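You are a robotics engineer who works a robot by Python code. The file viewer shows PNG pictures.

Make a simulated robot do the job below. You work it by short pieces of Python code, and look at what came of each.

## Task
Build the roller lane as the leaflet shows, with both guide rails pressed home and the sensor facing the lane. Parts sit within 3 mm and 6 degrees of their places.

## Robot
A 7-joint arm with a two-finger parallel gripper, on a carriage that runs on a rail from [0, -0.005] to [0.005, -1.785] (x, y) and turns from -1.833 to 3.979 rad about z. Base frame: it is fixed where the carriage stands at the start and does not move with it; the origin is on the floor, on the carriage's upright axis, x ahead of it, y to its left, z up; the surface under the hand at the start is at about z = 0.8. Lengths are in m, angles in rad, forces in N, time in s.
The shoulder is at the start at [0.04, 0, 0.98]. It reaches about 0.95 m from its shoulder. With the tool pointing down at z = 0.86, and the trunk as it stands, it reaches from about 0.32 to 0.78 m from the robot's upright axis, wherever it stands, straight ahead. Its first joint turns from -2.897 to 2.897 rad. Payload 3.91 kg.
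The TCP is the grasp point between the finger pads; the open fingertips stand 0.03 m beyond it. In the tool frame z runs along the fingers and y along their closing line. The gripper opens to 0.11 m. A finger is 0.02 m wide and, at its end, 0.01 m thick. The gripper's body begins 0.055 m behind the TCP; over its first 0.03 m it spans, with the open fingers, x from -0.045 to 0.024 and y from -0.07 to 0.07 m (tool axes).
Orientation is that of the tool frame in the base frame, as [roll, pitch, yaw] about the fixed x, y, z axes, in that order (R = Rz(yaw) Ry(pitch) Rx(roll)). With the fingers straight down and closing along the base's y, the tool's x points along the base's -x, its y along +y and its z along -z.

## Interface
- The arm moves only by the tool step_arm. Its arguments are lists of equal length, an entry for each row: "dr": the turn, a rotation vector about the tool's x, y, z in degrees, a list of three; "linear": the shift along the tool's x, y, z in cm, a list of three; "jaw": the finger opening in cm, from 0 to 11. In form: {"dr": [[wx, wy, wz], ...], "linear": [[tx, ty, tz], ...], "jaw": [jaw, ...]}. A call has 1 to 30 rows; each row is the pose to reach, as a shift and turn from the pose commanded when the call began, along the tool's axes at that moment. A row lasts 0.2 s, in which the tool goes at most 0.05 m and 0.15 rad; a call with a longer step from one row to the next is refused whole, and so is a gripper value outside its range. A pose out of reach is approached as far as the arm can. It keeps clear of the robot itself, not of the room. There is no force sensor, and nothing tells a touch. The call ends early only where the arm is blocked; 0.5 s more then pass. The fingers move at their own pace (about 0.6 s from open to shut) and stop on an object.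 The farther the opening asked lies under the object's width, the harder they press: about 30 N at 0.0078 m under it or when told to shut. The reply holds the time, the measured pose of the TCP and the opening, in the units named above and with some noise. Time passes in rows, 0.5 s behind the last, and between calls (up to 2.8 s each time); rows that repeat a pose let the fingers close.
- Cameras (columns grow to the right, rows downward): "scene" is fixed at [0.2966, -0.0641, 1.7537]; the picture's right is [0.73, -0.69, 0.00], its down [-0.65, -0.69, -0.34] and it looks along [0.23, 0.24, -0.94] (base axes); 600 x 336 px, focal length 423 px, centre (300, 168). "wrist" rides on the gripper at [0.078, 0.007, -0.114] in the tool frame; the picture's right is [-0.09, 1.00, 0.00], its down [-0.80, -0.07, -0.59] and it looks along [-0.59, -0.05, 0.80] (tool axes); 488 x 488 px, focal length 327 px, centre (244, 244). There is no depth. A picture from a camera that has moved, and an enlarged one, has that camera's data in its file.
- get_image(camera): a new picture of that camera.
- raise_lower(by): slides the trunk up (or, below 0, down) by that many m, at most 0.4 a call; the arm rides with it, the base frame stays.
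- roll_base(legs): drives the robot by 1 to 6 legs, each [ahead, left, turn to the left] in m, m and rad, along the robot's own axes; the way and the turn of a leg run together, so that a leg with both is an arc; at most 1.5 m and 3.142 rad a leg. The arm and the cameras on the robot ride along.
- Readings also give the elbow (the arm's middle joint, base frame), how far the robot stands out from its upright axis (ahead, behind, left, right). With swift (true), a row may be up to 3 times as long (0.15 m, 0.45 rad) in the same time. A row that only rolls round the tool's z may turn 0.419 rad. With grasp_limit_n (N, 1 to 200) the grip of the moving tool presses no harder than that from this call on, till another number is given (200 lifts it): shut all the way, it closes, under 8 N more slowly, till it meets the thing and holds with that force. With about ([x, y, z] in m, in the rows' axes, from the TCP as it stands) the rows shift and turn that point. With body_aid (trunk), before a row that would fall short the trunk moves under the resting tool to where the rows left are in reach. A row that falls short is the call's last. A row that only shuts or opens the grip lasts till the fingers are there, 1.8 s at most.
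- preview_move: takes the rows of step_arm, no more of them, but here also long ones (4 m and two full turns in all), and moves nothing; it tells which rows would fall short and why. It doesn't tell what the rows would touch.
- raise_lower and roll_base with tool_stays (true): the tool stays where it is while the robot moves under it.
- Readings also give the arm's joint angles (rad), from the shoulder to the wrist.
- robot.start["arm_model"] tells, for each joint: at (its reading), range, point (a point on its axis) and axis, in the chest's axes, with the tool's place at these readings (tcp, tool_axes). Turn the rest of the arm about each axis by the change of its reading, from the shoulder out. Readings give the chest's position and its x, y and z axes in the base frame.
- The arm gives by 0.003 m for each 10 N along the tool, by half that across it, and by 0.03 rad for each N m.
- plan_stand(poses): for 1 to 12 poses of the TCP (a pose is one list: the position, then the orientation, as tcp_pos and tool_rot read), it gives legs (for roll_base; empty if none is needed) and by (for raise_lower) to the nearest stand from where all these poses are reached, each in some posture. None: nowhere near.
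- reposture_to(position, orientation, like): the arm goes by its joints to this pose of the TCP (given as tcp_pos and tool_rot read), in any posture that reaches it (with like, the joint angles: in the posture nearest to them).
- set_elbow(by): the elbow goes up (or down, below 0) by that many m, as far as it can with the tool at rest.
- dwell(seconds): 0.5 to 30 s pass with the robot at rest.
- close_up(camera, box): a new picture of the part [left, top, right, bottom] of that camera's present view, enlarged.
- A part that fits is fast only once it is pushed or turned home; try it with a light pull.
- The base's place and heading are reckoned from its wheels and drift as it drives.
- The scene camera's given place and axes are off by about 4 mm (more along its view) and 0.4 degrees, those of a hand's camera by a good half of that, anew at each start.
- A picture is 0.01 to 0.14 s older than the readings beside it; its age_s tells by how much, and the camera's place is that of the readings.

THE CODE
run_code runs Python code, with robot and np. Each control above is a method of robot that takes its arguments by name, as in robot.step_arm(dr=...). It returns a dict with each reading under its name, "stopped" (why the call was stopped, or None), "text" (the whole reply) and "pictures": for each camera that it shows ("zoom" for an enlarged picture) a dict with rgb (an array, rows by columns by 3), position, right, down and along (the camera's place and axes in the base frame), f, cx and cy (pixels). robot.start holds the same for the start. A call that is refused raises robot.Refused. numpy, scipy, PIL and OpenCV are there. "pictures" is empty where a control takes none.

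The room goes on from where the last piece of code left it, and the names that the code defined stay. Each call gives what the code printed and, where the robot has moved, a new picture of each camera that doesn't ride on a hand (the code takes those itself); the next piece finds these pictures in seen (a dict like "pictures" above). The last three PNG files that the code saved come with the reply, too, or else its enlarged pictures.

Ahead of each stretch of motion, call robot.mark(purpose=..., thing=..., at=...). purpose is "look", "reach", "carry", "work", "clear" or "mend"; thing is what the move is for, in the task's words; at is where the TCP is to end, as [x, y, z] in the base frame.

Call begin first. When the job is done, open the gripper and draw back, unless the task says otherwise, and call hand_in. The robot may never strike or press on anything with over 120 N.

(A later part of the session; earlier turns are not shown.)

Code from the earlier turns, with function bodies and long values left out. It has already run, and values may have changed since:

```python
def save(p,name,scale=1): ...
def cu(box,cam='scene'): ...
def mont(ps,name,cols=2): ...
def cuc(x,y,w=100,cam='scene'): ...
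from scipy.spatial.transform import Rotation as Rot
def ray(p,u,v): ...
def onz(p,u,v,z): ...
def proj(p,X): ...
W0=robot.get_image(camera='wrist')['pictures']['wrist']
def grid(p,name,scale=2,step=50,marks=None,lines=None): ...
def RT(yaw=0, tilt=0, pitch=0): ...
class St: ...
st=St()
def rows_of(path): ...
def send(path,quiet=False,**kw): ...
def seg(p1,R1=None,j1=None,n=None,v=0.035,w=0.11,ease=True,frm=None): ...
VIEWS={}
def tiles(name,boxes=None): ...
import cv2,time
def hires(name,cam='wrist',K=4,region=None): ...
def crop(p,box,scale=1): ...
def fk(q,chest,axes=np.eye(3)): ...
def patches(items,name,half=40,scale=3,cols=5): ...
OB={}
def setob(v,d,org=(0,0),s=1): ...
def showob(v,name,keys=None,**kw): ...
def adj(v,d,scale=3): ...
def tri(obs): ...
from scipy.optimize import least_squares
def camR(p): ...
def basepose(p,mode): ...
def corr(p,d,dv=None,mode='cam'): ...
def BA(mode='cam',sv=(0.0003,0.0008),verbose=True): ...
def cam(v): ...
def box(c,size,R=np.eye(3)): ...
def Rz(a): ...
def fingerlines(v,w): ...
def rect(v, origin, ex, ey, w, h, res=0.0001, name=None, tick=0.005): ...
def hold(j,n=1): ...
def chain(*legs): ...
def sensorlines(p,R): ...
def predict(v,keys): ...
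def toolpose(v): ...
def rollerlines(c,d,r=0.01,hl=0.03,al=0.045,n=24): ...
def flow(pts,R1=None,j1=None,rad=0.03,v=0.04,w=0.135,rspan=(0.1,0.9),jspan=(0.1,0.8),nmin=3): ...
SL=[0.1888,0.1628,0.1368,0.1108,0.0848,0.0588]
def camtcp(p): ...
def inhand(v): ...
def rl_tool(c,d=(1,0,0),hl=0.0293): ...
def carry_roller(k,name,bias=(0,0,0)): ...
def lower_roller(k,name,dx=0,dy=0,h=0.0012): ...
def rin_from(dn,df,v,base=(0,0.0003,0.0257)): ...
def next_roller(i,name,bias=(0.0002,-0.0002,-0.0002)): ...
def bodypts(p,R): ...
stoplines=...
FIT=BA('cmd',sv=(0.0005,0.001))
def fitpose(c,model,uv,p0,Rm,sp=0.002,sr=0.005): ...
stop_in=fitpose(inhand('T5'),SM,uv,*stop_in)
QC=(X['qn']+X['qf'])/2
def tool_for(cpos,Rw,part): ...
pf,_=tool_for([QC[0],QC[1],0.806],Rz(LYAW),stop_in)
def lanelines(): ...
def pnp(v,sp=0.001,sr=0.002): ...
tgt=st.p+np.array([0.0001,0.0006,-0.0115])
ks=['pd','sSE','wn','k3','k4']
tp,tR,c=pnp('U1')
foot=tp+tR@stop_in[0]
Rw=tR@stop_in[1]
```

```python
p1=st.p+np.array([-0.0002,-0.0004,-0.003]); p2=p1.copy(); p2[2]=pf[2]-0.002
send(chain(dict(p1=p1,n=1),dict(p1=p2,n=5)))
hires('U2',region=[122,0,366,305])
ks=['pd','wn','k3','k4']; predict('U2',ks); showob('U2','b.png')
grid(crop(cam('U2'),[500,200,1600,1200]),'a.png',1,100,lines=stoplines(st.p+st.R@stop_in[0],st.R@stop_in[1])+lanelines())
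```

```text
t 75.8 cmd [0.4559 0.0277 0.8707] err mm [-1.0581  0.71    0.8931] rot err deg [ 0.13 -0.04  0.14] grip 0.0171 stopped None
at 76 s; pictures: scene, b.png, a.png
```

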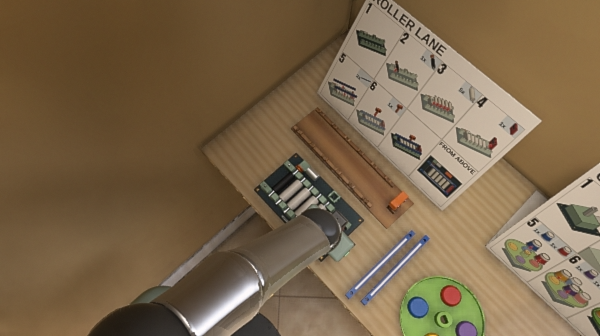

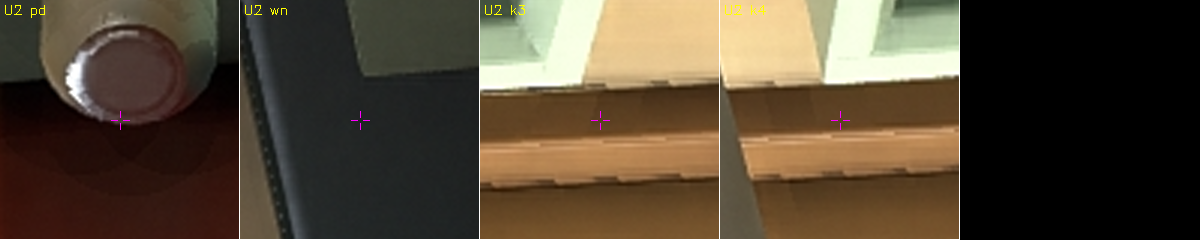

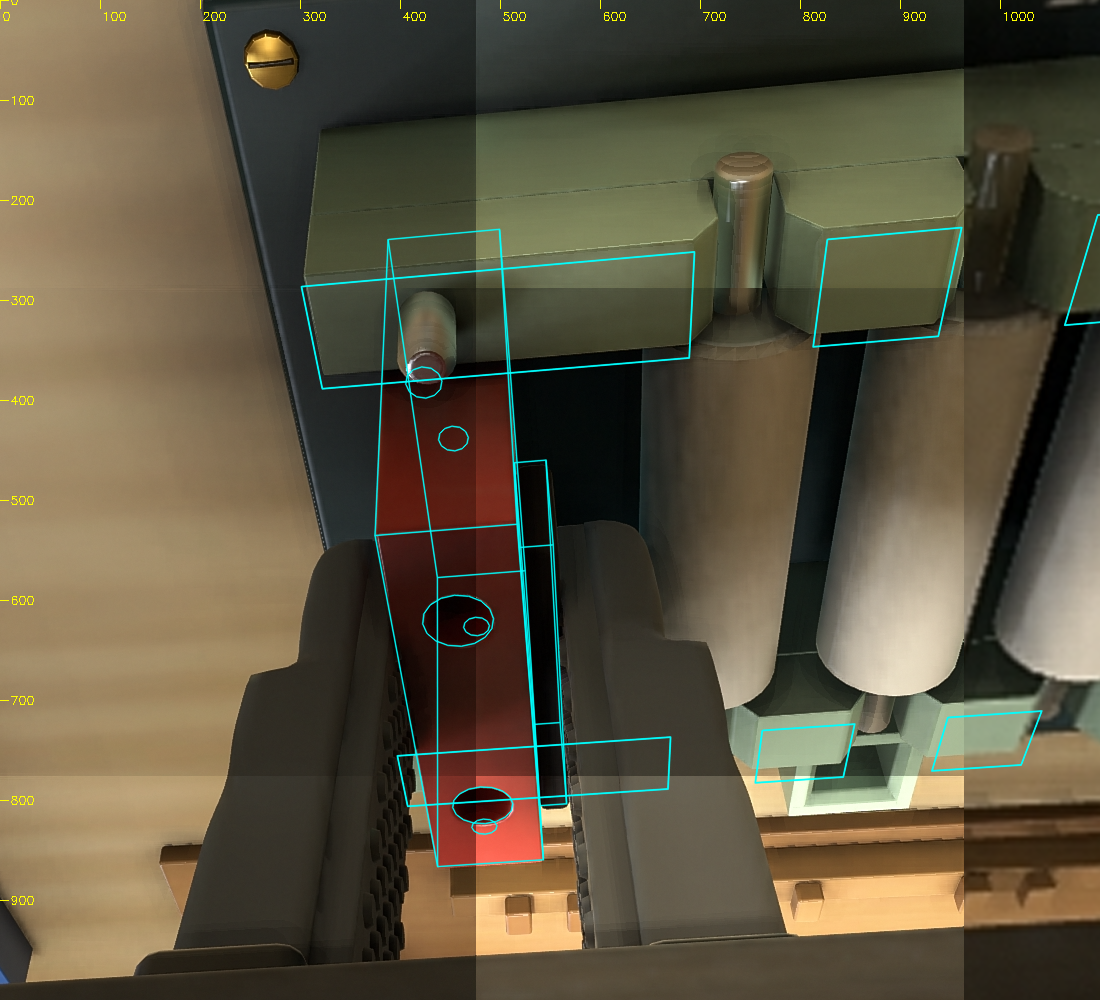

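```python
adj('U2',dict(pd=(10,-47),wn=(4,-43),k3=(-18,-30),k4=(-15,-33)))
OB[('U2','sSE')]=np.array([500+271.,200+63.])
tp,tR,c=pnp('U2',sp=0.002)
foot=tp+tR@stop_in[0]; Rw=tR@stop_in[1]; print(foot,(foot-QC)*1000,np.degrees(Rot.from_matrix(Rw).as_rotvec()))
# plate height: foot of the near wall's outer face
print('wall foot',[ (lambda o,d: (o+d*(0.4211-o[0])/d[0]))(*ray(c,*uv)) for uv in [(500+320,200+128),(500+900,200+76)]])
showob('U2','b.png')
```

```text
U2 true-cmd mm [ 0.   -0.06  2.56] deg [0.09 0.05 0.21] res [-1.9  0.5  0.7  0.2  0.5 -0.7  0.6  0.2  0.7 -0.4]
[0.4639 0.0259 0.8065] [ -0.1529   0.2669 -21.8663] [0.0861 0.0543 0.305 ]
wall foot [array([0.4211, 0.0127, 0.8065]), array([0.4211, 0.0796, 0.8068])]
at 76 s; pictures: b.png
```

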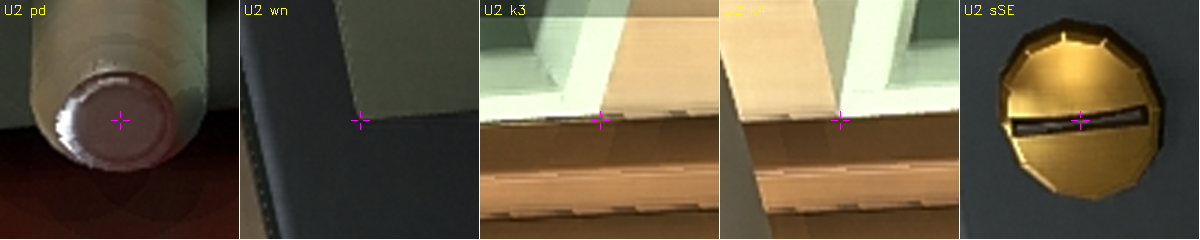

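```python
VIEWS['W0']=dict(W0,cam='wrist',cmd=(np.array([0.4534,-0.2281,1.0713]),RT(0)))
Zr1=dict(cuc(412,243),cam='scene'); Zr2=dict(cuc(365,290),cam='scene')
VIEWS['Zr1']=Zr1; VIEWS['Zr2']=Zr2
ims=[rect(v,[0.385,-0.075,0.81],[1,0,0],[0,-1,0],0.25,0.065,0.0002) for v in ('A','E','S5','S6')]
mont(ims,'a.png',1)
mont([Zr1,Zr2],'b.png')
grid(crop(VIEWS['U0'],[0,500,700,1200]),'c.png',1,100)
```

```text
at 76 s; pictures: a.png, b.png, c.png
```

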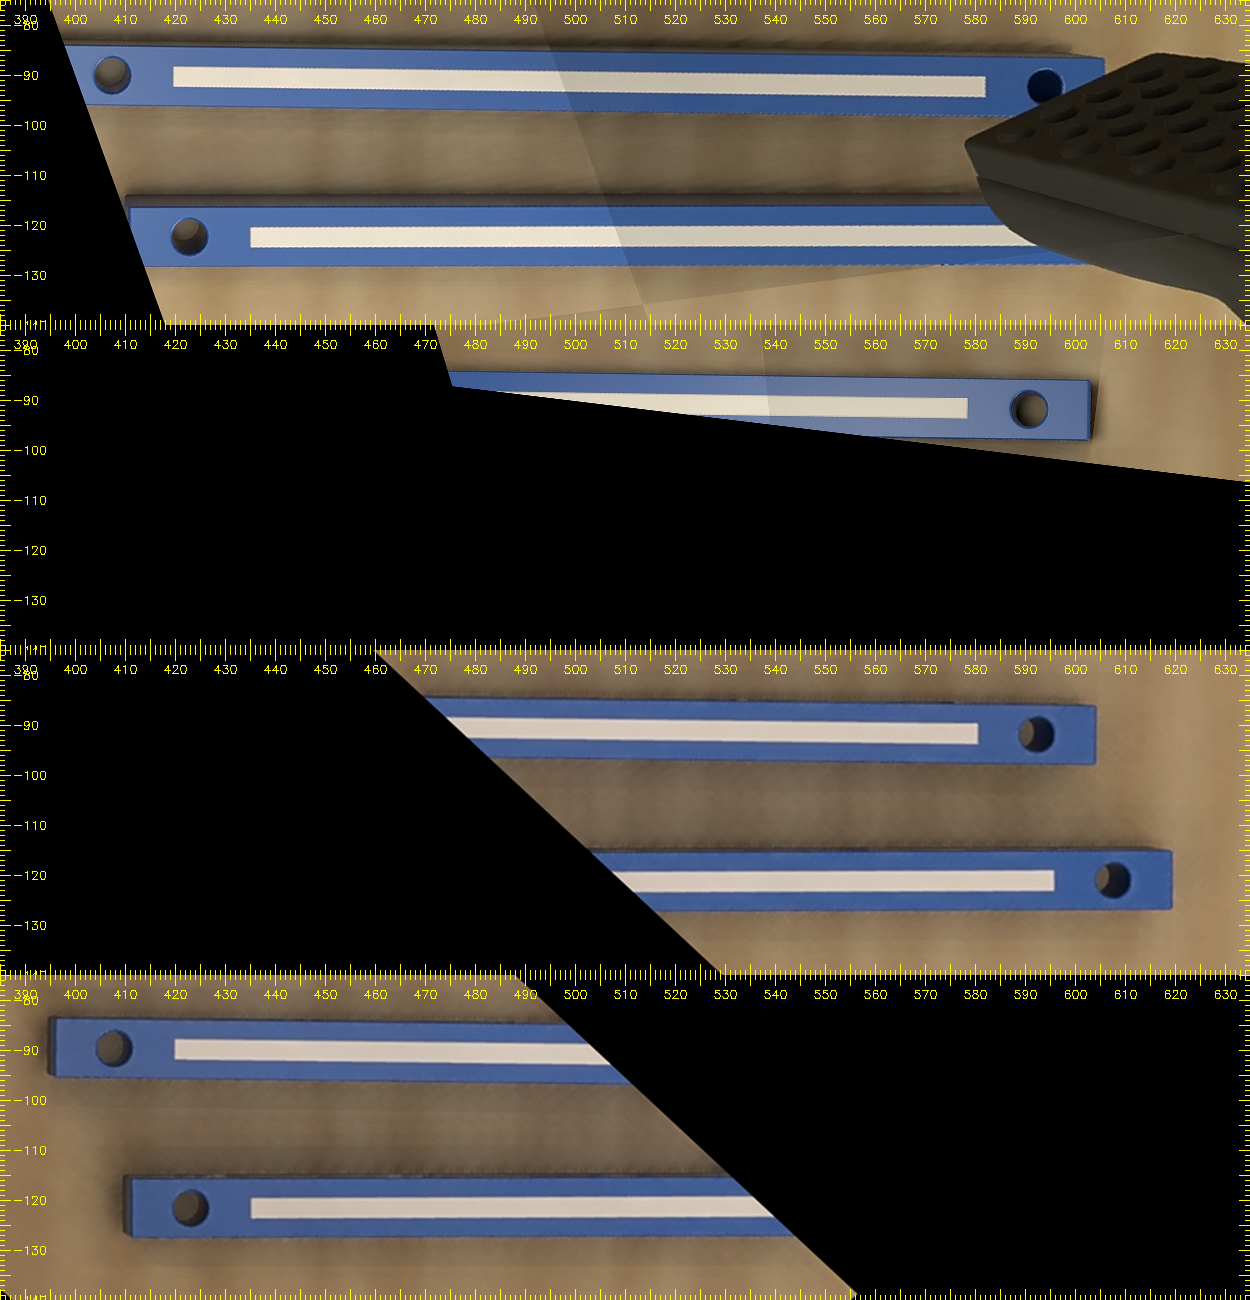

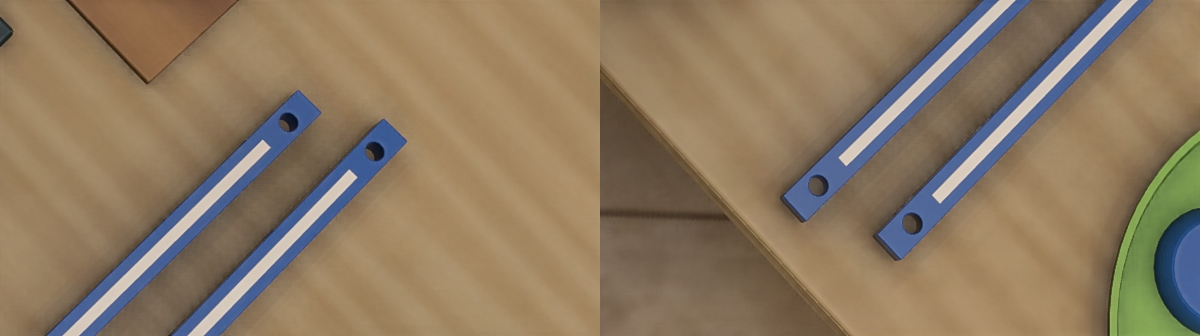

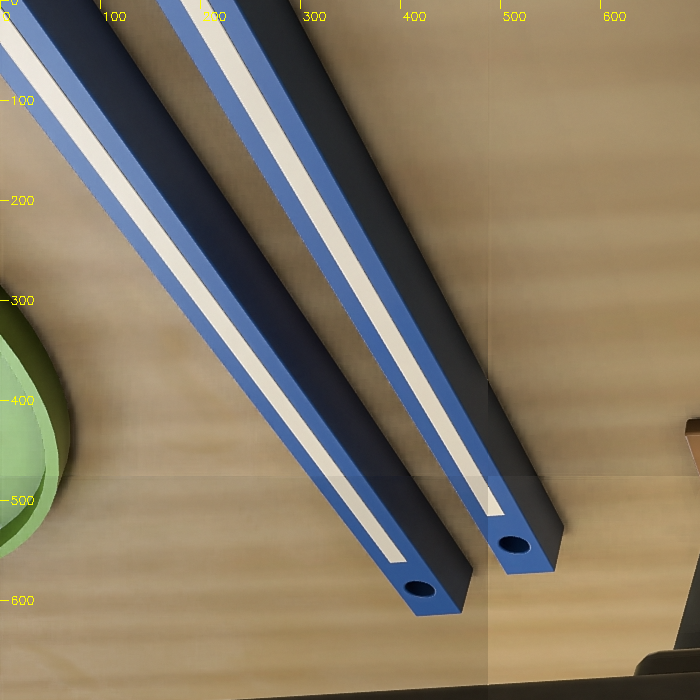

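```python
cU=pnp('U0')[2]
def viarect(v,x,y,z=0.81): return proj(cam(v),np.array([x,y,z]))
def px(u,v_,row): return 0.385+u*0.0002,-0.075-(v_-325*row)*0.0002
obs={'r1n':[(cam('A'),viarect('A',*px(112,75,0))),(cam('S6'),viarect('S6',*px(114,1048,3)))],
 'r2n':[(cam('A'),viarect('A',*px(189,236.5,0))),(cam('S6'),viarect('S6',*px(190.5,1208,3)))],
 'r1f':[(cam('A'),viarect('A',*px(1045,87,0))),(cam('E'),viarect('E',*px(1028.5,409,1))),(cU,np.array([514,500+544.5]))],
 'r2f':[(cam('S5'),viarect('S5',*px(1112.5,880,2))),(cU,np.array([419.5,500+589]))]}
for k,o in obs.items(): print(k,*tri(o))
top=onz(cU,555,500+571.5,0.814); o,d=ray(cU,564,500+527); print(top,o+d*(top[1]-o[1])/d[1],o+d*(top[0]-o[0])/d[0])
for k,o in obs.items(): print(k,[onz(c_,*uv,0.814)[:2] for c_,uv in o])
```

```text
U0 true-cmd mm [-0.23 -0.97  0.48] deg [ 0.08 -0.04  0.07] res [-1.7 -0.4  0.8 -0.1  0.7  0.5 -0.8  0.2  1.2 -0.1]
r1n [ 0.4071 -0.0894  0.8156] [array([-0.0859,  0.0609]), array([-0.0552,  0.0023])]
r2n [ 0.4224 -0.1213  0.815 ] [array([-0.1504,  0.3533]), array([-0.1616,  0.0994])]
r1f [ 0.5908 -0.0921  0.8148] [array([-0.795 , -0.4803]), array([ 0.8184, -0.9917]), array([1.6242, 0.403 ])]
r2f [ 0.6055 -0.121   0.8154] [array([0.175 , 1.0037]), array([1.4869, 0.5934])]
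[ 0.6035 -0.0871  0.814 ] [ 0.6031 -0.0871  0.8009] [ 0.6035 -0.0873  0.8005]
r1n [array([ 0.4072, -0.0896]), array([ 0.4073, -0.0895])]
r2n [array([ 0.4224, -0.1215]), array([ 0.4226, -0.1213])]
r1f [array([ 0.5914, -0.0919]), array([ 0.5909, -0.092 ]), array([ 0.5917, -0.0929])]
r2f [array([ 0.6062, -0.1207]), array([ 0.6071, -0.1224])]
at 76 s; pictures: none, as the robot has not moved
```

```python
RAIL=[(np.array([0.4991,-0.0908,0.8002]),-0.78),(np.array([0.5144,-0.1212,0.8002]),0.15)]
def raillines(c,R):
    L=box(c+R@np.array([0,0,0.007]),[0.208,0.012,0.014],R)+box(c+R@np.array([0,0,0.014]),[0.160,0.004,0],R)
    for s in (-1,1):
        ring=[c+R@np.array([s*0.092+0.00375*np.cos(q),0.00375*np.sin(q),0.014]) for q in np.linspace(0,2*np.pi,17)]; L+=list(zip(ring[:-1],ring[1:]))
    return L
def railgrasp(i):
    c,y=RAIL[i]; return c+Rz(y)@np.array([-0.008,-0.0001,0.0345]),RT(y)
g,Rg=railgrasp(0)
robot.mark(purpose='clear',thing='red end stop',at=(st.p-0.04*st.R[:,2]).tolist())
send([(st.p+[0,0,0.0012],st.R.copy(),2.4)],quiet=True)
path=flow([st.p-0.055*st.R[:,2],[g[0],g[1],0.92],[g[0],g[1],0.895]],Rg,2.2,rad=[0.02,0.02],rspan=(0.25,0.85),jspan=(0.3,0.8))
for p,R,j in path: print(p,p+0.03*R[:,2])
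robot.mark(purpose='reach',thing='first guide rail',at=g.tolist())
send(path)
hires('V0')
grid(crop(cam('V0'),[500,0,1400,1200]),'a.png',1,100,lines=sum([raillines(c,Rz(y)) for c,y in RAIL],[]))
save(cu([255,150,375,265]),'b.png',2)
```

```text
[0.4528 0.0276 0.8835] [0.4605 0.0278 0.8545]
[0.4462 0.0275 0.908 ] [0.454  0.0276 0.879 ]
[ 0.4535 -0.0008  0.9238] [ 0.4596 -0.0007  0.8945]
[ 0.4689 -0.0376  0.9223] [ 0.4719 -0.0376  0.8924]
[ 0.4841 -0.074   0.9207] [ 0.4844 -0.074   0.8907]
[ 0.491  -0.0905  0.9067] [ 0.491  -0.0905  0.8767]
[ 0.4911 -0.0908  0.895 ] [ 0.4911 -0.0908  0.865 ]
t 78.4 cmd [ 0.4911 -0.0908  0.895 ] err mm [ 0.5006  0.4911 -1.5   ] rot err deg [ 0.26 -0.12  0.  ] grip 0.0221 stopped None
at 78 s; pictures: scene, a.png, b.png
```

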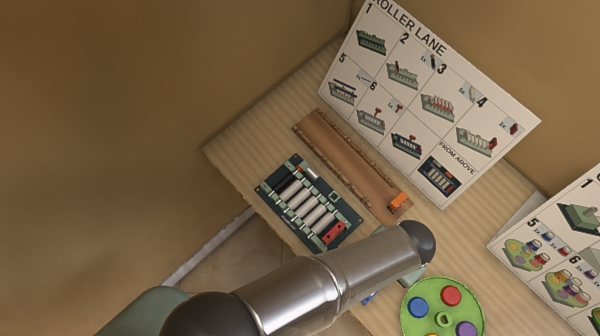

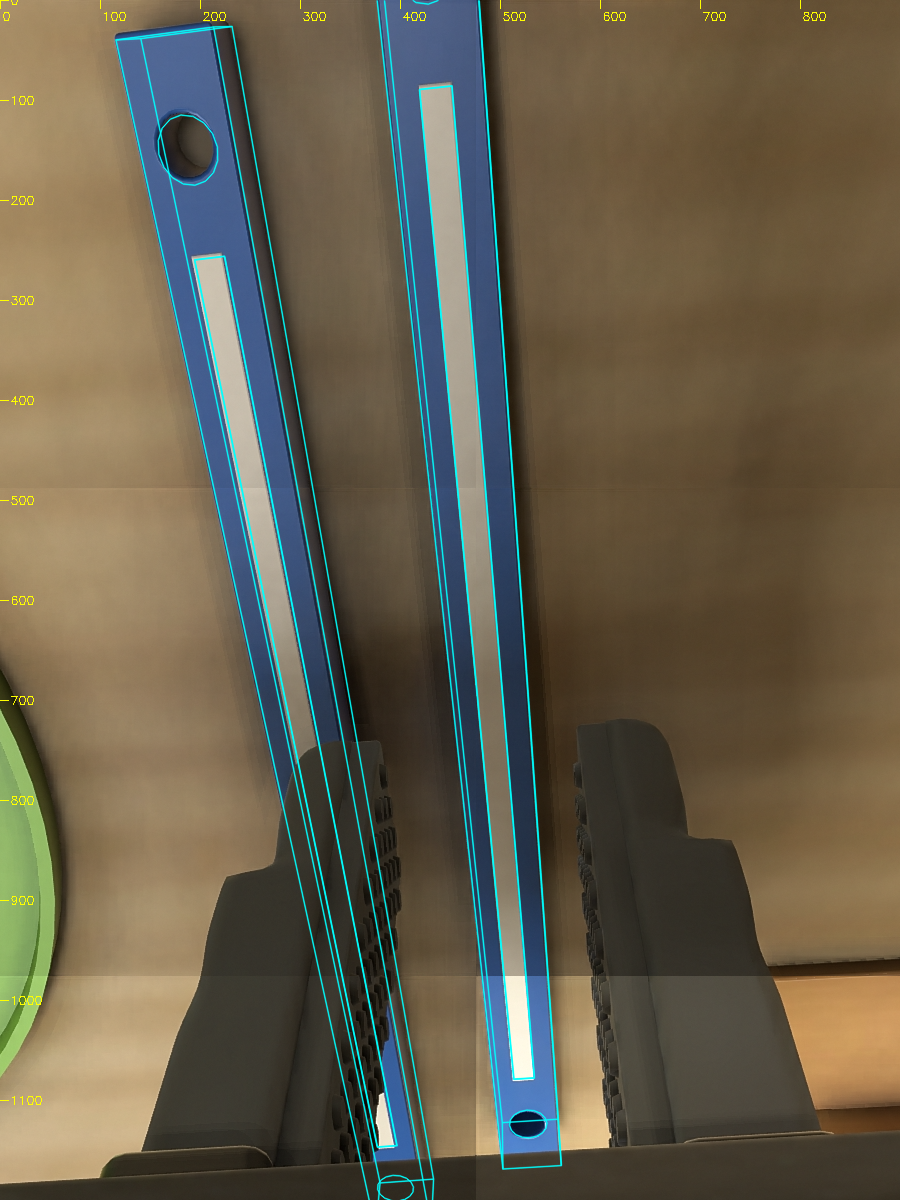

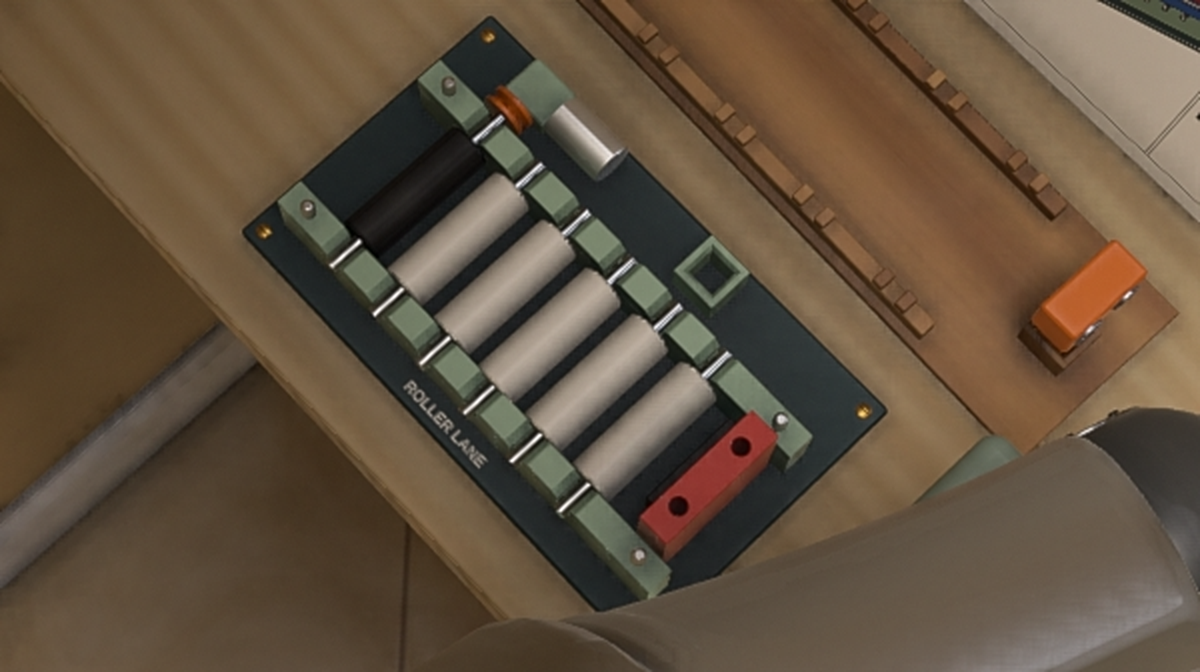

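```python
send(flow([g],Rg,2.2))
send(hold(0.0),grasp_limit_n=200)
hires('V1',region=[122,0,366,305])
rail_in=(st.R.T@(RAIL[0][0]-st.p),st.R.T@Rz(RAIL[0][1])); print(rail_in)
c=inhand('V1')
mont([grid(crop(c,b),None,2,50,lines=raillines(*rail_in)) for b in ([800,0,1100,400],[850,780,1150,1180])],'a.png')
```

```text
t 79.6 cmd [ 0.4911 -0.0908  0.8347] err mm [-1.2994  1.1911 -0.9   ] rot err deg [ 0.26 -0.12  0.  ] grip 0.0221 stopped None
t 80.1 cmd [ 0.4911 -0.0908  0.8347] err mm [-1.2994  0.8911 -1.3   ] rot err deg [-0.09 -0.06 -0.11] grip 0.0108 stopped None
(array([-0.008 ,  0.0001,  0.0345]), array([[-1.,  0.,  0.],
       [-0.,  1., -0.],
       [ 0.,  0., -1.]]))
at 80 s; pictures: scene, a.png
```

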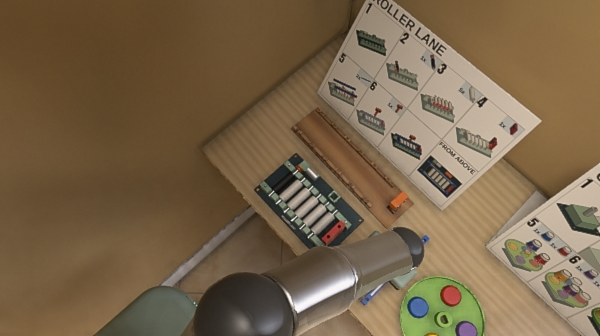

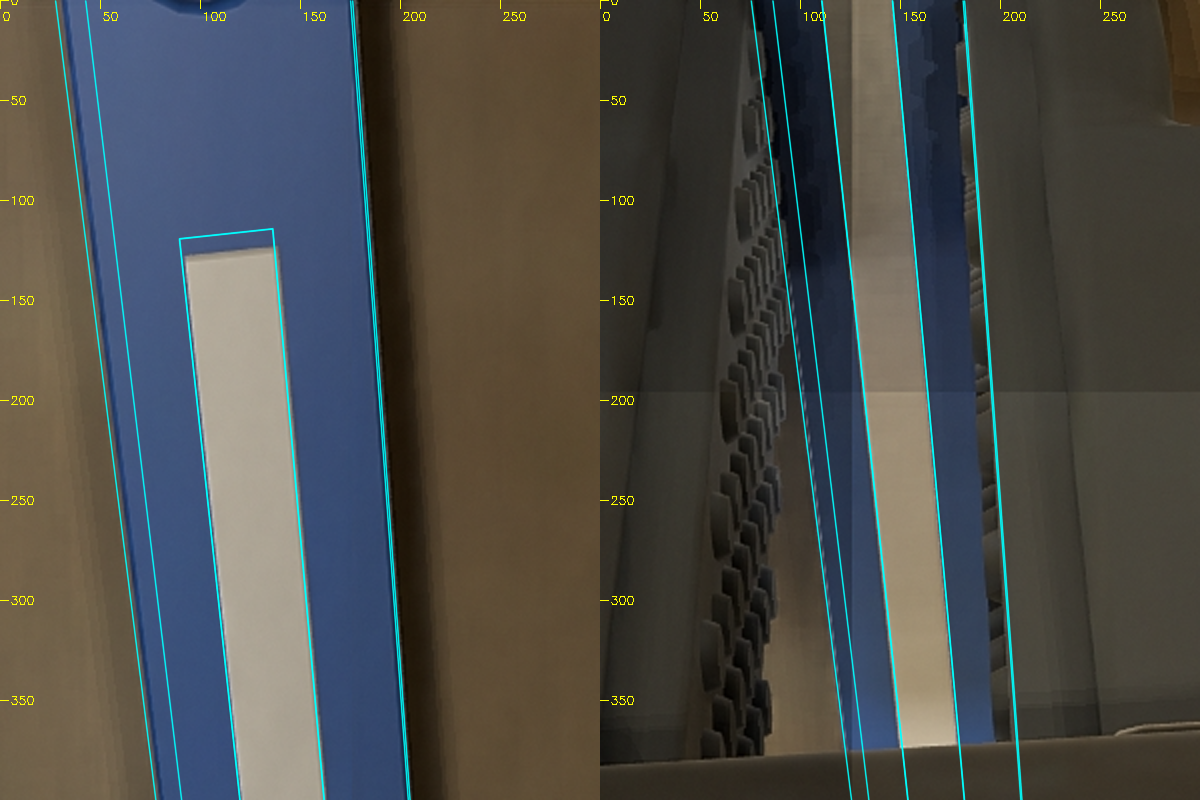

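```python
from scipy.ndimage import map_coordinates
def stripe_fit(c,pose,trange=(-0.072,0.028),sz=0.0005,verbose=True):
    img=c['rgb'].astype(float); ch=(img[...,0]+1)/(img[...,2]+1)   # red over blue: white stripe high, blue rail low
    ch=cv2.GaussianBlur(ch,(0,0),1.0); p0,Rm=pose
    def edge(P,D,half=0.0016):
        s=np.linspace(-half,half,81); uv=proj(c,P+s[:,None]*D); val=map_coordinates(ch,[uv[:,1]-.5,uv[:,0]-.5],order=1)
        lo,hi=val[-10:].mean(),val[:10].mean()
        if hi-lo<0.25: return None
        k=np.argmax(val<(lo+hi)/2); t=(val[k-1]-(lo+hi)/2)/(val[k-1]-val[k]); return uv[k-1]+(uv[k]-uv[k-1])*t
    for it in range(2):
        E=[]
        for t in np.linspace(*trange,40):
            for s in (-1,1):
                e=edge(p0+Rm@np.array([t,s*0.002,0.0142]),Rm[:,1]*s)
                if e is not None: E.append((1,s,e))
        for y in (-0.001,0,0.001):
            e=edge(p0+Rm@np.array([-0.08,y,0.0142]),-Rm[:,0],0.003)
            if e is not None: E.append((0,-1,e))
        def f(x):
            R=Rm@Rot.from_rotvec([0,0,x[3]]).as_matrix(); p=p0+Rm@x[:3]; r=[]
            for ax,s,e in E:
                o,d=ray(c,*e); o=R.T@(o-p); d=R.T@d; q=o+d*(0.0142-o[2])/d[2]
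                r.append((q[1]-s*(0.002+x[4]))/0.00005 if ax else (q[0]+0.08)/0.00005)
            return np.r_[r,x[2]/1e-6,x[4]/0.0002]
        s_=least_squares(f,np.zeros(5),x_scale=0.001,loss='soft_l1'); x=s_.x
        p0=p0+Rm@x[:3]; Rm=Rm@Rot.from_rotvec([0,0,x[3]]).as_matrix()
        if verbose: print('stripe: n',len(E),'ends',sum(1 for e in E if e[0]==0),'shift',(x[:3]*1000).round(2),'yaw',np.degrees(x[3]).round(3),'dw',round(x[4]*1000,3),'rms',np.sqrt((s_.fun[:-2]**2).mean()).round(2))
    return p0,Rm
print('check on V0 (world):'); stripe_fit(cam('V0'),(RAIL[0][0],Rz(RAIL[0][1])),trange=(-0.07,0.07))
rail_in=stripe_fit(inhand('V1'),rail_in); print(rail_in)
X=FIT['X']
def railseat(a,b):
    c=(X[a]+X[b])/2; d=X[a]-X[b]; return np.array([c[0],c[1],0.8382]),np.degrees(np.arctan2(d[1],d[0]))
SEAT=[railseat('pa','pc'),railseat('pb','pd')]; print(SEAT)
def carry_rail(i,name):
    c,y=SEAT[i]
    ph,Rq=tool_for([c[0],c[1],0.868],Rz(y),rail_in); pf,_=tool_for(c,Rz(y),rail_in)
    path=flow([np.r_[st.p[:2],0.937],[ph[0],ph[1],0.937],ph],Rq,rad=[0.025,0.02],rspan=(0.24,0.84))
    for p,R,j in path:
        b=p+R@rail_in[0]; a=(R@rail_in[1])[:,0]*0.104; print(b.round(3),'ends',(b+a)[:2].round(3),(b-a)[:2].round(3))
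    pv=robot.preview_move(**rows_of(path+[(pf,Rq,0.)]))['text']; print(pv)
    return path,pf
path,pf=carry_rail(0,'V2')
```

```text
check on V0 (world):
stripe: n 83 ends 3 shift [-0.45 -0.1   0.  ] yaw -0.067 dw 0.049 rms 0.28
stripe: n 83 ends 3 shift [0. 0. 0.] yaw -0.001 dw 0.05 rms 0.26
stripe: n 83 ends 3 shift [ 0.61 -0.03  0.  ] yaw -0.139 dw 0.028 rms 0.22
stripe: n 83 ends 3 shift [-0. -0.  0.] yaw 0.001 dw 0.028 rms 0.22
(array([-0.0086,  0.0001,  0.0345]), array([[-1.    , -0.0024,  0.    ],
       [-0.0024,  1.    , -0.    ],
       [ 0.    ,  0.    , -1.    ]]))
[(array([0.501 , 0.1167, 0.8382]), np.float64(90.11030084323279)), (array([0.4269, 0.1166, 0.8382]), np.float64(90.1272422246992))]
[ 0.5   -0.091  0.812] ends [ 0.604 -0.093] [ 0.396 -0.089]
[ 0.5   -0.091  0.835] ends [ 0.604 -0.093] [ 0.396 -0.089]
[ 0.5   -0.091  0.872] ends [ 0.604 -0.093] [ 0.396 -0.089]
[ 0.5   -0.085  0.895] ends [ 0.603 -0.075] [ 0.396 -0.095]
[ 0.5   -0.069  0.902] ends [ 0.602 -0.046] [ 0.399 -0.092]
[ 0.501 -0.053  0.903] ends [ 0.598 -0.017] [ 0.403 -0.089]
[ 0.501 -0.038  0.903] ends [0.593 0.01 ] [ 0.409 -0.086]
[ 0.501 -0.024  0.903] ends [0.586 0.036] [ 0.416 -0.083]
[ 0.501 -0.01   0.903] ends [0.578 0.06 ] [ 0.424 -0.08 ]
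[0.501 0.004 0.903] ends [0.568 0.083] [ 0.434 -0.075]
[0.501 0.018 0.903] ends [0.557 0.105] [ 0.444 -0.07 ]
[0.5   0.032 0.903] ends [0.546 0.125] [ 0.455 -0.062]
[0.5   0.046 0.903] ends [0.533 0.145] [ 0.468 -0.052]
[0.5   0.062 0.903] ends [0.52  0.164] [ 0.48 -0.04]
[0.5   0.081 0.903] ends [0.506 0.185] [ 0.493 -0.023]
[0.501 0.11  0.899] ends [0.5   0.214] [0.501 0.006]
[0.501 0.117 0.879] ends [0.501 0.221] [0.501 0.013]
[0.501 0.117 0.868] ends [0.501 0.221] [0.501 0.013]
every row is in reach
at 80 s; pictures: scene
```

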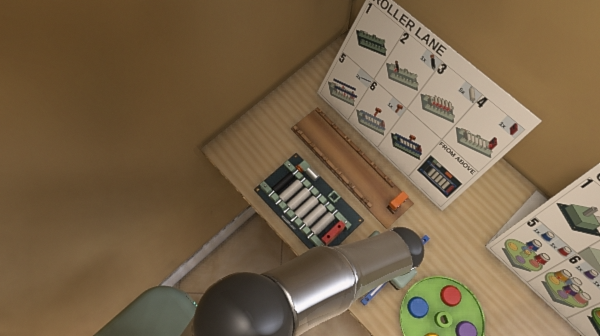

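```python
robot.mark(purpose='carry',thing='first guide rail',at=pf.tolist())
send(path)
hires('V2')
rail_in=stripe_fit(inhand('V2'),rail_in)
grid(crop(cam('V2'),[300,0,1900,1200],0.8),'a.png',1,100,lines=raillines(st.p+st.R@rail_in[0],st.R@rail_in[1])+lanelines())
print(st.out['joint angles'])
```

```text
t 84.2 cmd [0.5011 0.1081 0.9025] err mm [-0.6806 -0.5104 -1.2   ] rot err deg [ 0.29  0.03 -0.32] grip 0.0108 stopped None
stripe: n 83 ends 3 shift [-0.  0.  0.] yaw 0.003 dw 0.037 rms 0.27
stripe: n 83 ends 3 shift [0. 0. 0.] yaw 0.0 dw 0.037 rms 0.27
[-0.087, 0.393, 0.173, 1.908, -0.08, 0.846, -1.272]
at 84 s; pictures: scene, a.png
```

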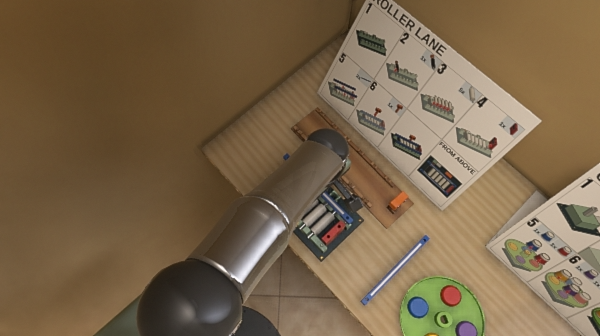

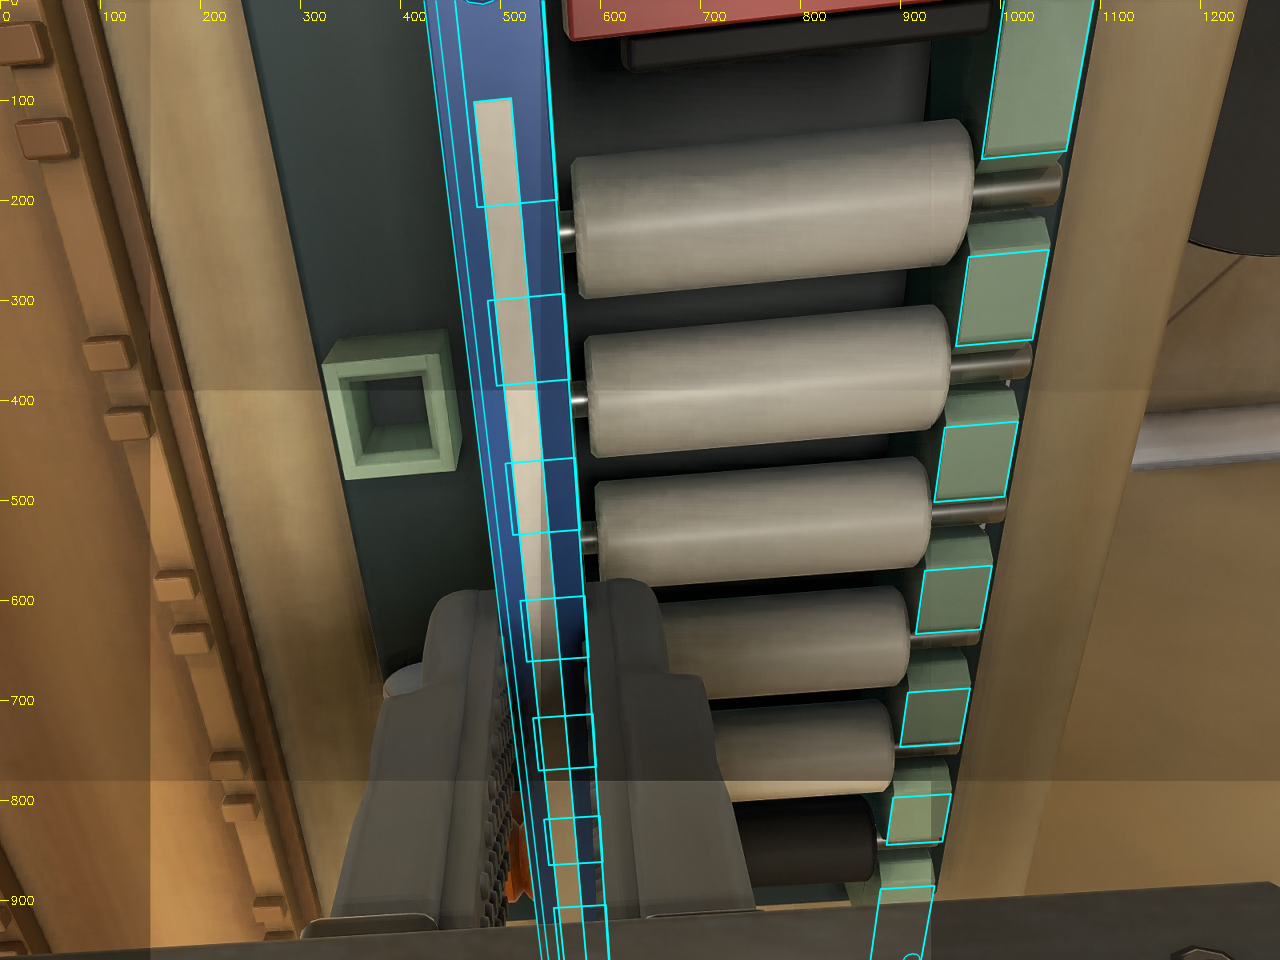

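```python
X=FIT['X']
for nm,a_,b_ in (('n','pb','pd'),('f','pa','pc')):
    for i,y0 in enumerate(SL):
        for s,sn in ((1,'p'),(-1,'m')):
            y=y0-0.0002+s*0.0065; x=np.interp(y,[X[b_][1],X[a_][1]],[X[b_][0],X[a_][0]])
            for t,tn in ((-1,'l'),(1,'h')): X[f'{nm}{i+1}{sn}{tn}']=np.array([x+t*0.006,y,0.8382])
ks=['k1','k2','k3','k4','n6mh','n6ml','n5mh','n5ml','n4mh','n4ml','n3mh','n3ml','n2mh','n2ml','n1mh']
predict('V2',ks); showob('V2','a.png',half=30,scale=4)
```

```text
at 84 s; pictures: a.png
```

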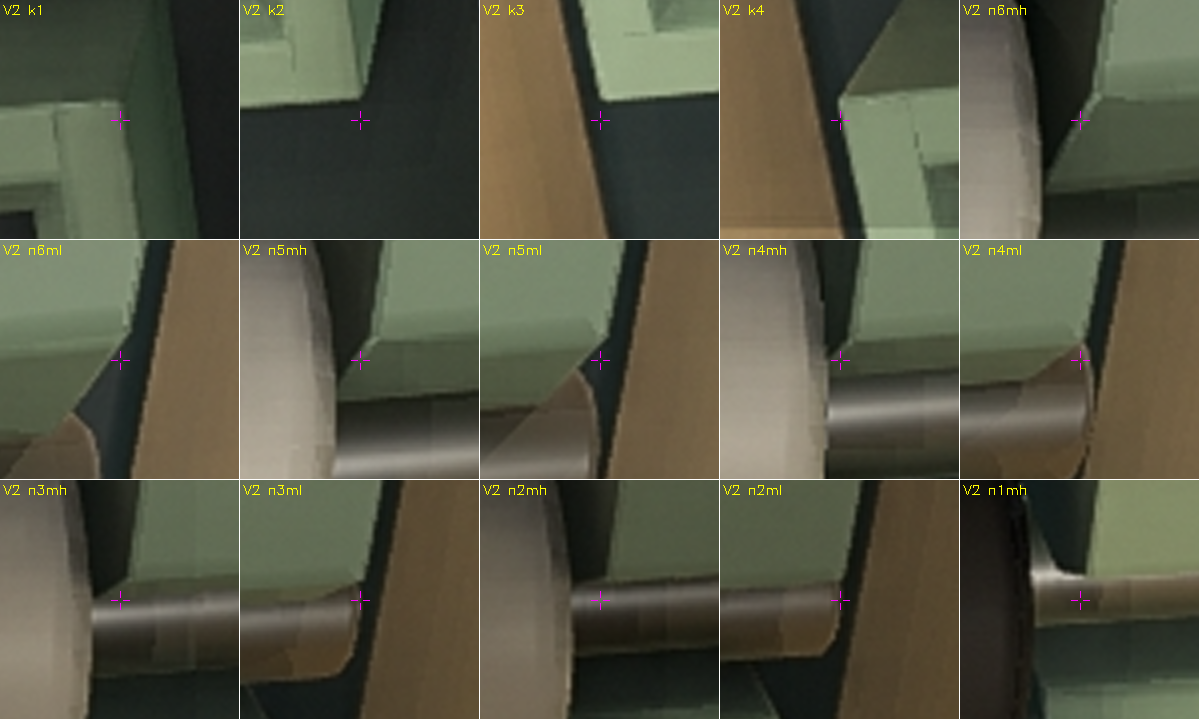

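```python
adj('V2',dict(k1=(-1,-19),k2=(3,-23),k3=(2,-19),k4=(-1,-22),n6mh=(17,-25),n6ml=(9,-28),n5mh=(13,-20),n5ml=(9,-25),n4mh=(9,-15),n4ml=(6,-17),n3mh=(8,-20),n3ml=(3,-18),n2mh=(7,-19),n2ml=(3,-18),n1mh=(6,-22)),4)
def railerr(v,i,**kw):
    tp,tR,c=pnp(v,**kw)
    b=tp+tR@rail_in[0]; Rw=tR@rail_in[1]; pins=[('pc','pa'),('pd','pb')][i]
    e=[b+Rw@np.array([s*0.092,0,0])-np.r_[FIT['X'][k][:2],0.8382] for s,k in zip((-1,1),pins)]
    print('hole - pin (mm; z over the wall): near',(e[0]*1000).round(2),'far',(e[1]*1000).round(2),'roll',np.degrees(np.arcsin(Rw[2,1])).round(2))
    return e,c
e,c=railerr('V2',0,sr=0.003)
print('reading rot',np.degrees(Rot.from_matrix(st.mR@st.R.T).as_rotvec()),'cam rot',np.degrees(Rot.from_matrix(camtcp(VIEWS['V2'])[1]@st.R.T).as_rotvec()))
```

```text
V2 true-cmd mm [0.28 0.42 0.07] deg [0.22 0.06 0.01] res [ 0.9 -0.6 -0.1  0.9 -0.2 -0.   0.4  0.2 -1.2 -0.3  1.1  0.4 -0.9 -0.5  0.3  0.7 -0.4 -1.2  0.5 -0.7 -0.5  0.4  0.8 -0.2 -0.6  0.3  0.4 -0.  -0.6
  1. ]
hole - pin (mm; z over the wall): near [ 0.26  0.53 29.55] far [ 0.21  0.55 30.25] roll 0.06
reading rot [ 0.2864  0.0344 -0.3166] cam rot [ 0.3331  0.015  -0.196 ]
at 84 s; pictures: none, as the robot has not moved
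```

```python
tgt=st.p+np.array([-0.0003,-0.0005,-0.0188])
send(seg(tgt,n=3))
hires('V3',region=[0,0,488,305])
ks=['k1','k2','k3','k4','n6mh','n6ml','n5mh','n5ml','n4mh','n4ml','n3mh','n3ml','n2mh','n2ml','n1mh']
def track(v0,c0,v1,ks,half=22,search=30):
    # follow landmarks from view v0 (camera c0) into view v1 by template matching on the level plane through each
    c1=dict(cam(v1),fixed=True); c0=dict(c0,fixed=True); res=0.0001
    for k in ks:
        P=FIT['X'][k]
        def patch(c,h):
            g=(np.arange(-h,h+1))*res; G=P+g[None,:,None]*np.array([1.,0,0])+g[:,None,None]*np.array([0,1.,0]); uv=proj(c,G).astype(np.float32)-.5
            return cv2.remap(np.ascontiguousarray(c['rgb']),uv[...,0],uv[...,1],cv2.INTER_CUBIC).astype(np.float32)
        m=cv2.matchTemplate(patch(c1,half+search),patch(c0,half),cv2.TM_CCOEFF_NORMED); _,mx,_,loc=cv2.minMaxLoc(m)
        uv=proj(c1,P+np.array([loc[0]-search,loc[1]-search,0])*res)
        if mx>0.8 and 0<uv[0]<1952 and 0<uv[1]<1120: OB[(v1,k)]=uv
        else: OB.pop((v1,k),None)
track('V2',c,'V3',ks); showob('V3','a.png',half=30,scale=4)
rail_in=stripe_fit(inhand('V3'),rail_in)
e,c3=railerr('V3',0,sr=0.003)
```

```text
t 85.1 cmd [0.5008 0.1076 0.8837] err mm [ 0.4194 -0.5104  0.1   ] rot err deg [ 0.29  0.03 -0.32] grip 0.0108 stopped None
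stripe: n 83 ends 3 shift [ 0. -0.  0.] yaw 0.003 dw 0.037 rms 0.23
stripe: n 83 ends 3 shift [-0.  0.  0.] yaw -0.0 dw 0.037 rms 0.23
V3 true-cmd mm [0.28 0.08 0.96] deg [ 0.22  0.16 -0.02] res [-0.1 -1.   0.8 -0.4  0.1 -0.1  0.1  0.8 -0.3 -0.2 -0.4 -0.9  0.1 -0.1 -0.4  1.4  0.2  0.8]
hole - pin (mm; z over the wall): near [-0.14 -0.3  11.64] far [-0.09 -0.28 12.35] roll 0.16
at 85 s; pictures: scene, a.png
```

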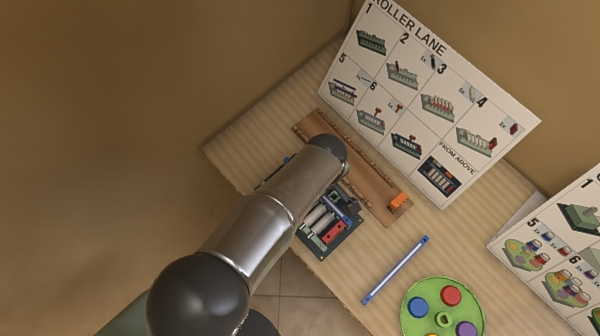

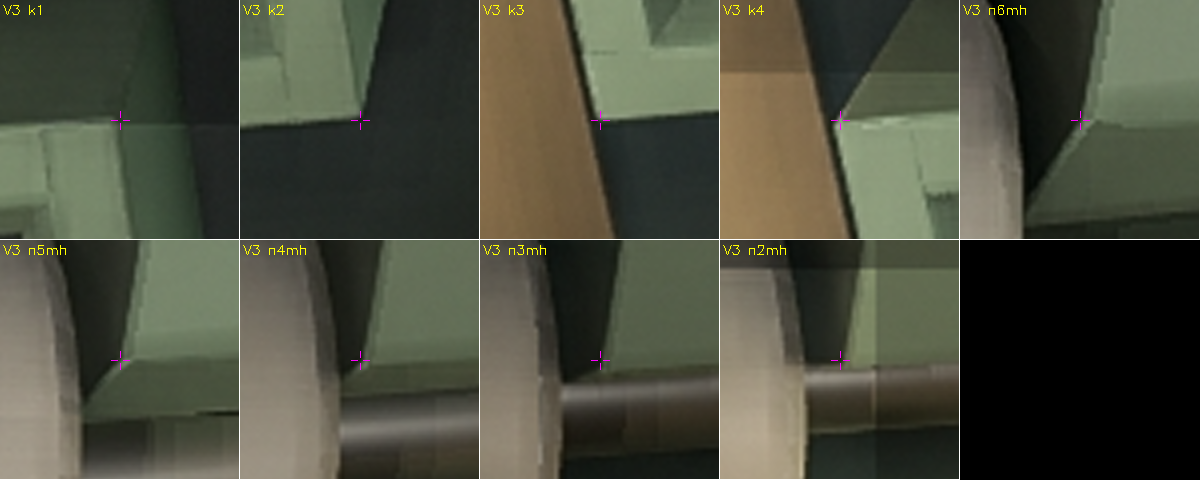

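```python
z_flush=st.p[2]-0.012
tgt=st.p+np.array([0.0001,0.0002,-0.012-0.0015])
send(seg(tgt,n=4))
hires('V4',region=[0,0,488,305])
track('V2',c,'V4',ks,search=40); showob('V4','a.png',half=30,scale=4)
stripe_fit(inhand('V4'),rail_in)
e,c4=railerr('V4',0,sp=0.002,sr=0.004)
save(cu([270,140,370,260]),'b.png',2)
```

```text
t 86.3 cmd [0.5009 0.1078 0.8702] err mm [-0.3806 -1.0104  2.3   ] rot err deg [ 0.17  0.03 -0.32] grip 0.0108 stopped None
stripe: n 83 ends 3 shift [0.01 0.   0.  ] yaw 0.007 dw 0.038 rms 0.2
stripe: n 83 ends 3 shift [-0. -0.  0.] yaw -0.0 dw 0.038 rms 0.2
V4 true-cmd mm [0.39 0.11 2.82] deg [ 0.39  0.31 -0.07] res [ 0.4 -0.4  0.7 -0.3  0.2  0.3 -0.3 -0.6 -0.5 -1.  -0.3  0.6 -0.   1.9]
hole - pin (mm; z over the wall): near [-0.1   0.04 -0.25] far [0.13 0.06 1.02] roll 0.31
at 86 s; pictures: scene, a.png, b.png
```

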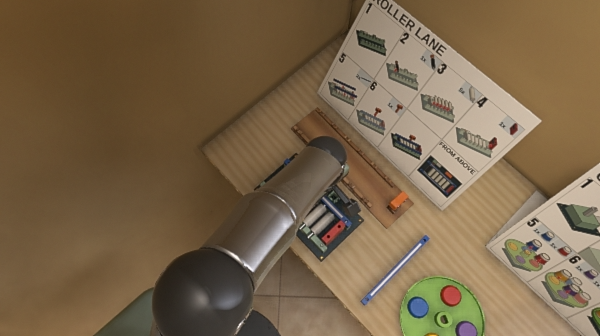

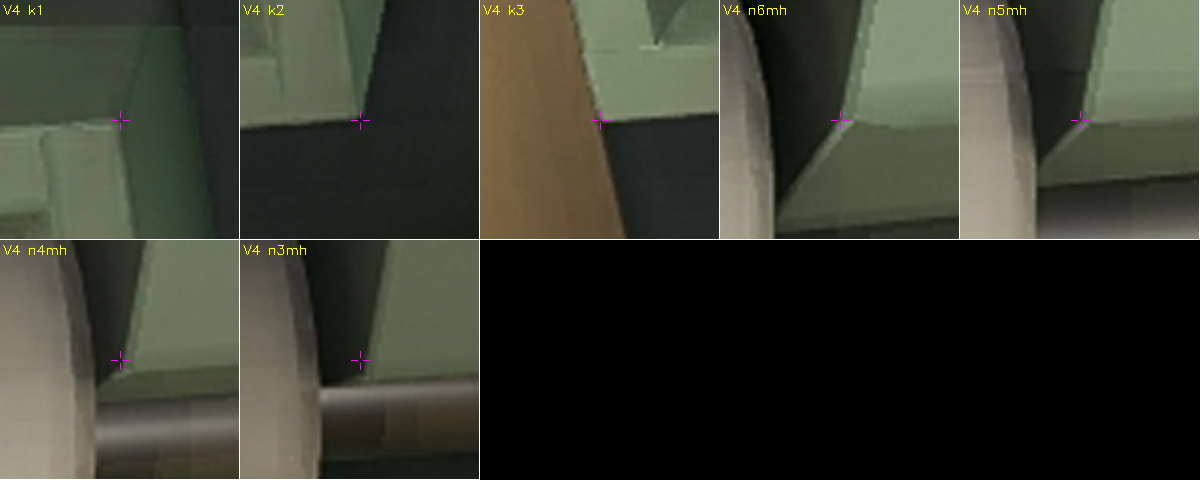

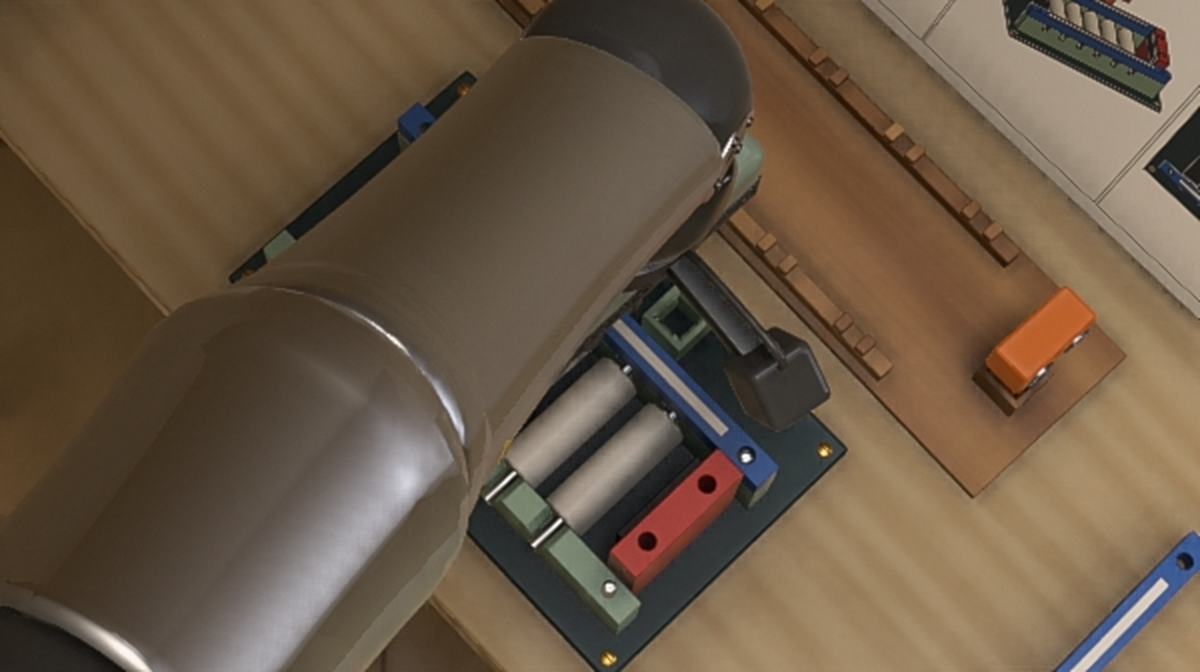

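```python
z_touch=st.p[2]+0.0019
tgt=st.p.copy(); tgt[2]=z_touch-0.008
robot.mark(purpose='work',thing='first guide rail (press home)',at=[tgt[0],tgt[1],z_touch])
send(seg(tgt,n=3))
hires('V5',region=[0,0,488,305])
track('V4',c4,'V5',ks,search=50); showob('V5','a.png',half=30,scale=4)
stripe_fit(inhand('V5'),rail_in)
e,c5=railerr('V5',0,sp=0.005,sr=0.006)
mont([crop(VIEWS[v],[600,0,1250,900])['rgb'] for v in ('V4','V5')],'b.png')
```

```text
t 87.1 cmd [0.5009 0.1078 0.8641] err mm [-0.3806 -1.0104  8.4   ] rot err deg [ 0.17 -0.09 -0.32] grip 0.0108 stopped None
stripe: n 83 ends 3 shift [0.01 0.01 0.  ] yaw 0.01 dw 0.038 rms 0.2
stripe: n 83 ends 3 shift [-0.  0.  0.] yaw 0.0 dw 0.038 rms 0.21
V5 true-cmd mm [0.36 0.39 8.73] deg [ 0.1   0.25 -0.05] res [-0.4 -0.2 -0.1  0.3 -0.2  0.   0.2 -0.8 -0.8  0.8  0.  -0.7  0.3  0.7 -0.2  0.5  0.4 -0.3  0.9 -0.6]
hole - pin (mm; z over the wall): near [-0.06  0.14 -0.02] far [0.1  0.16 0.3 ] roll 0.25
at 87 s; pictures: scene, a.png, b.png
```

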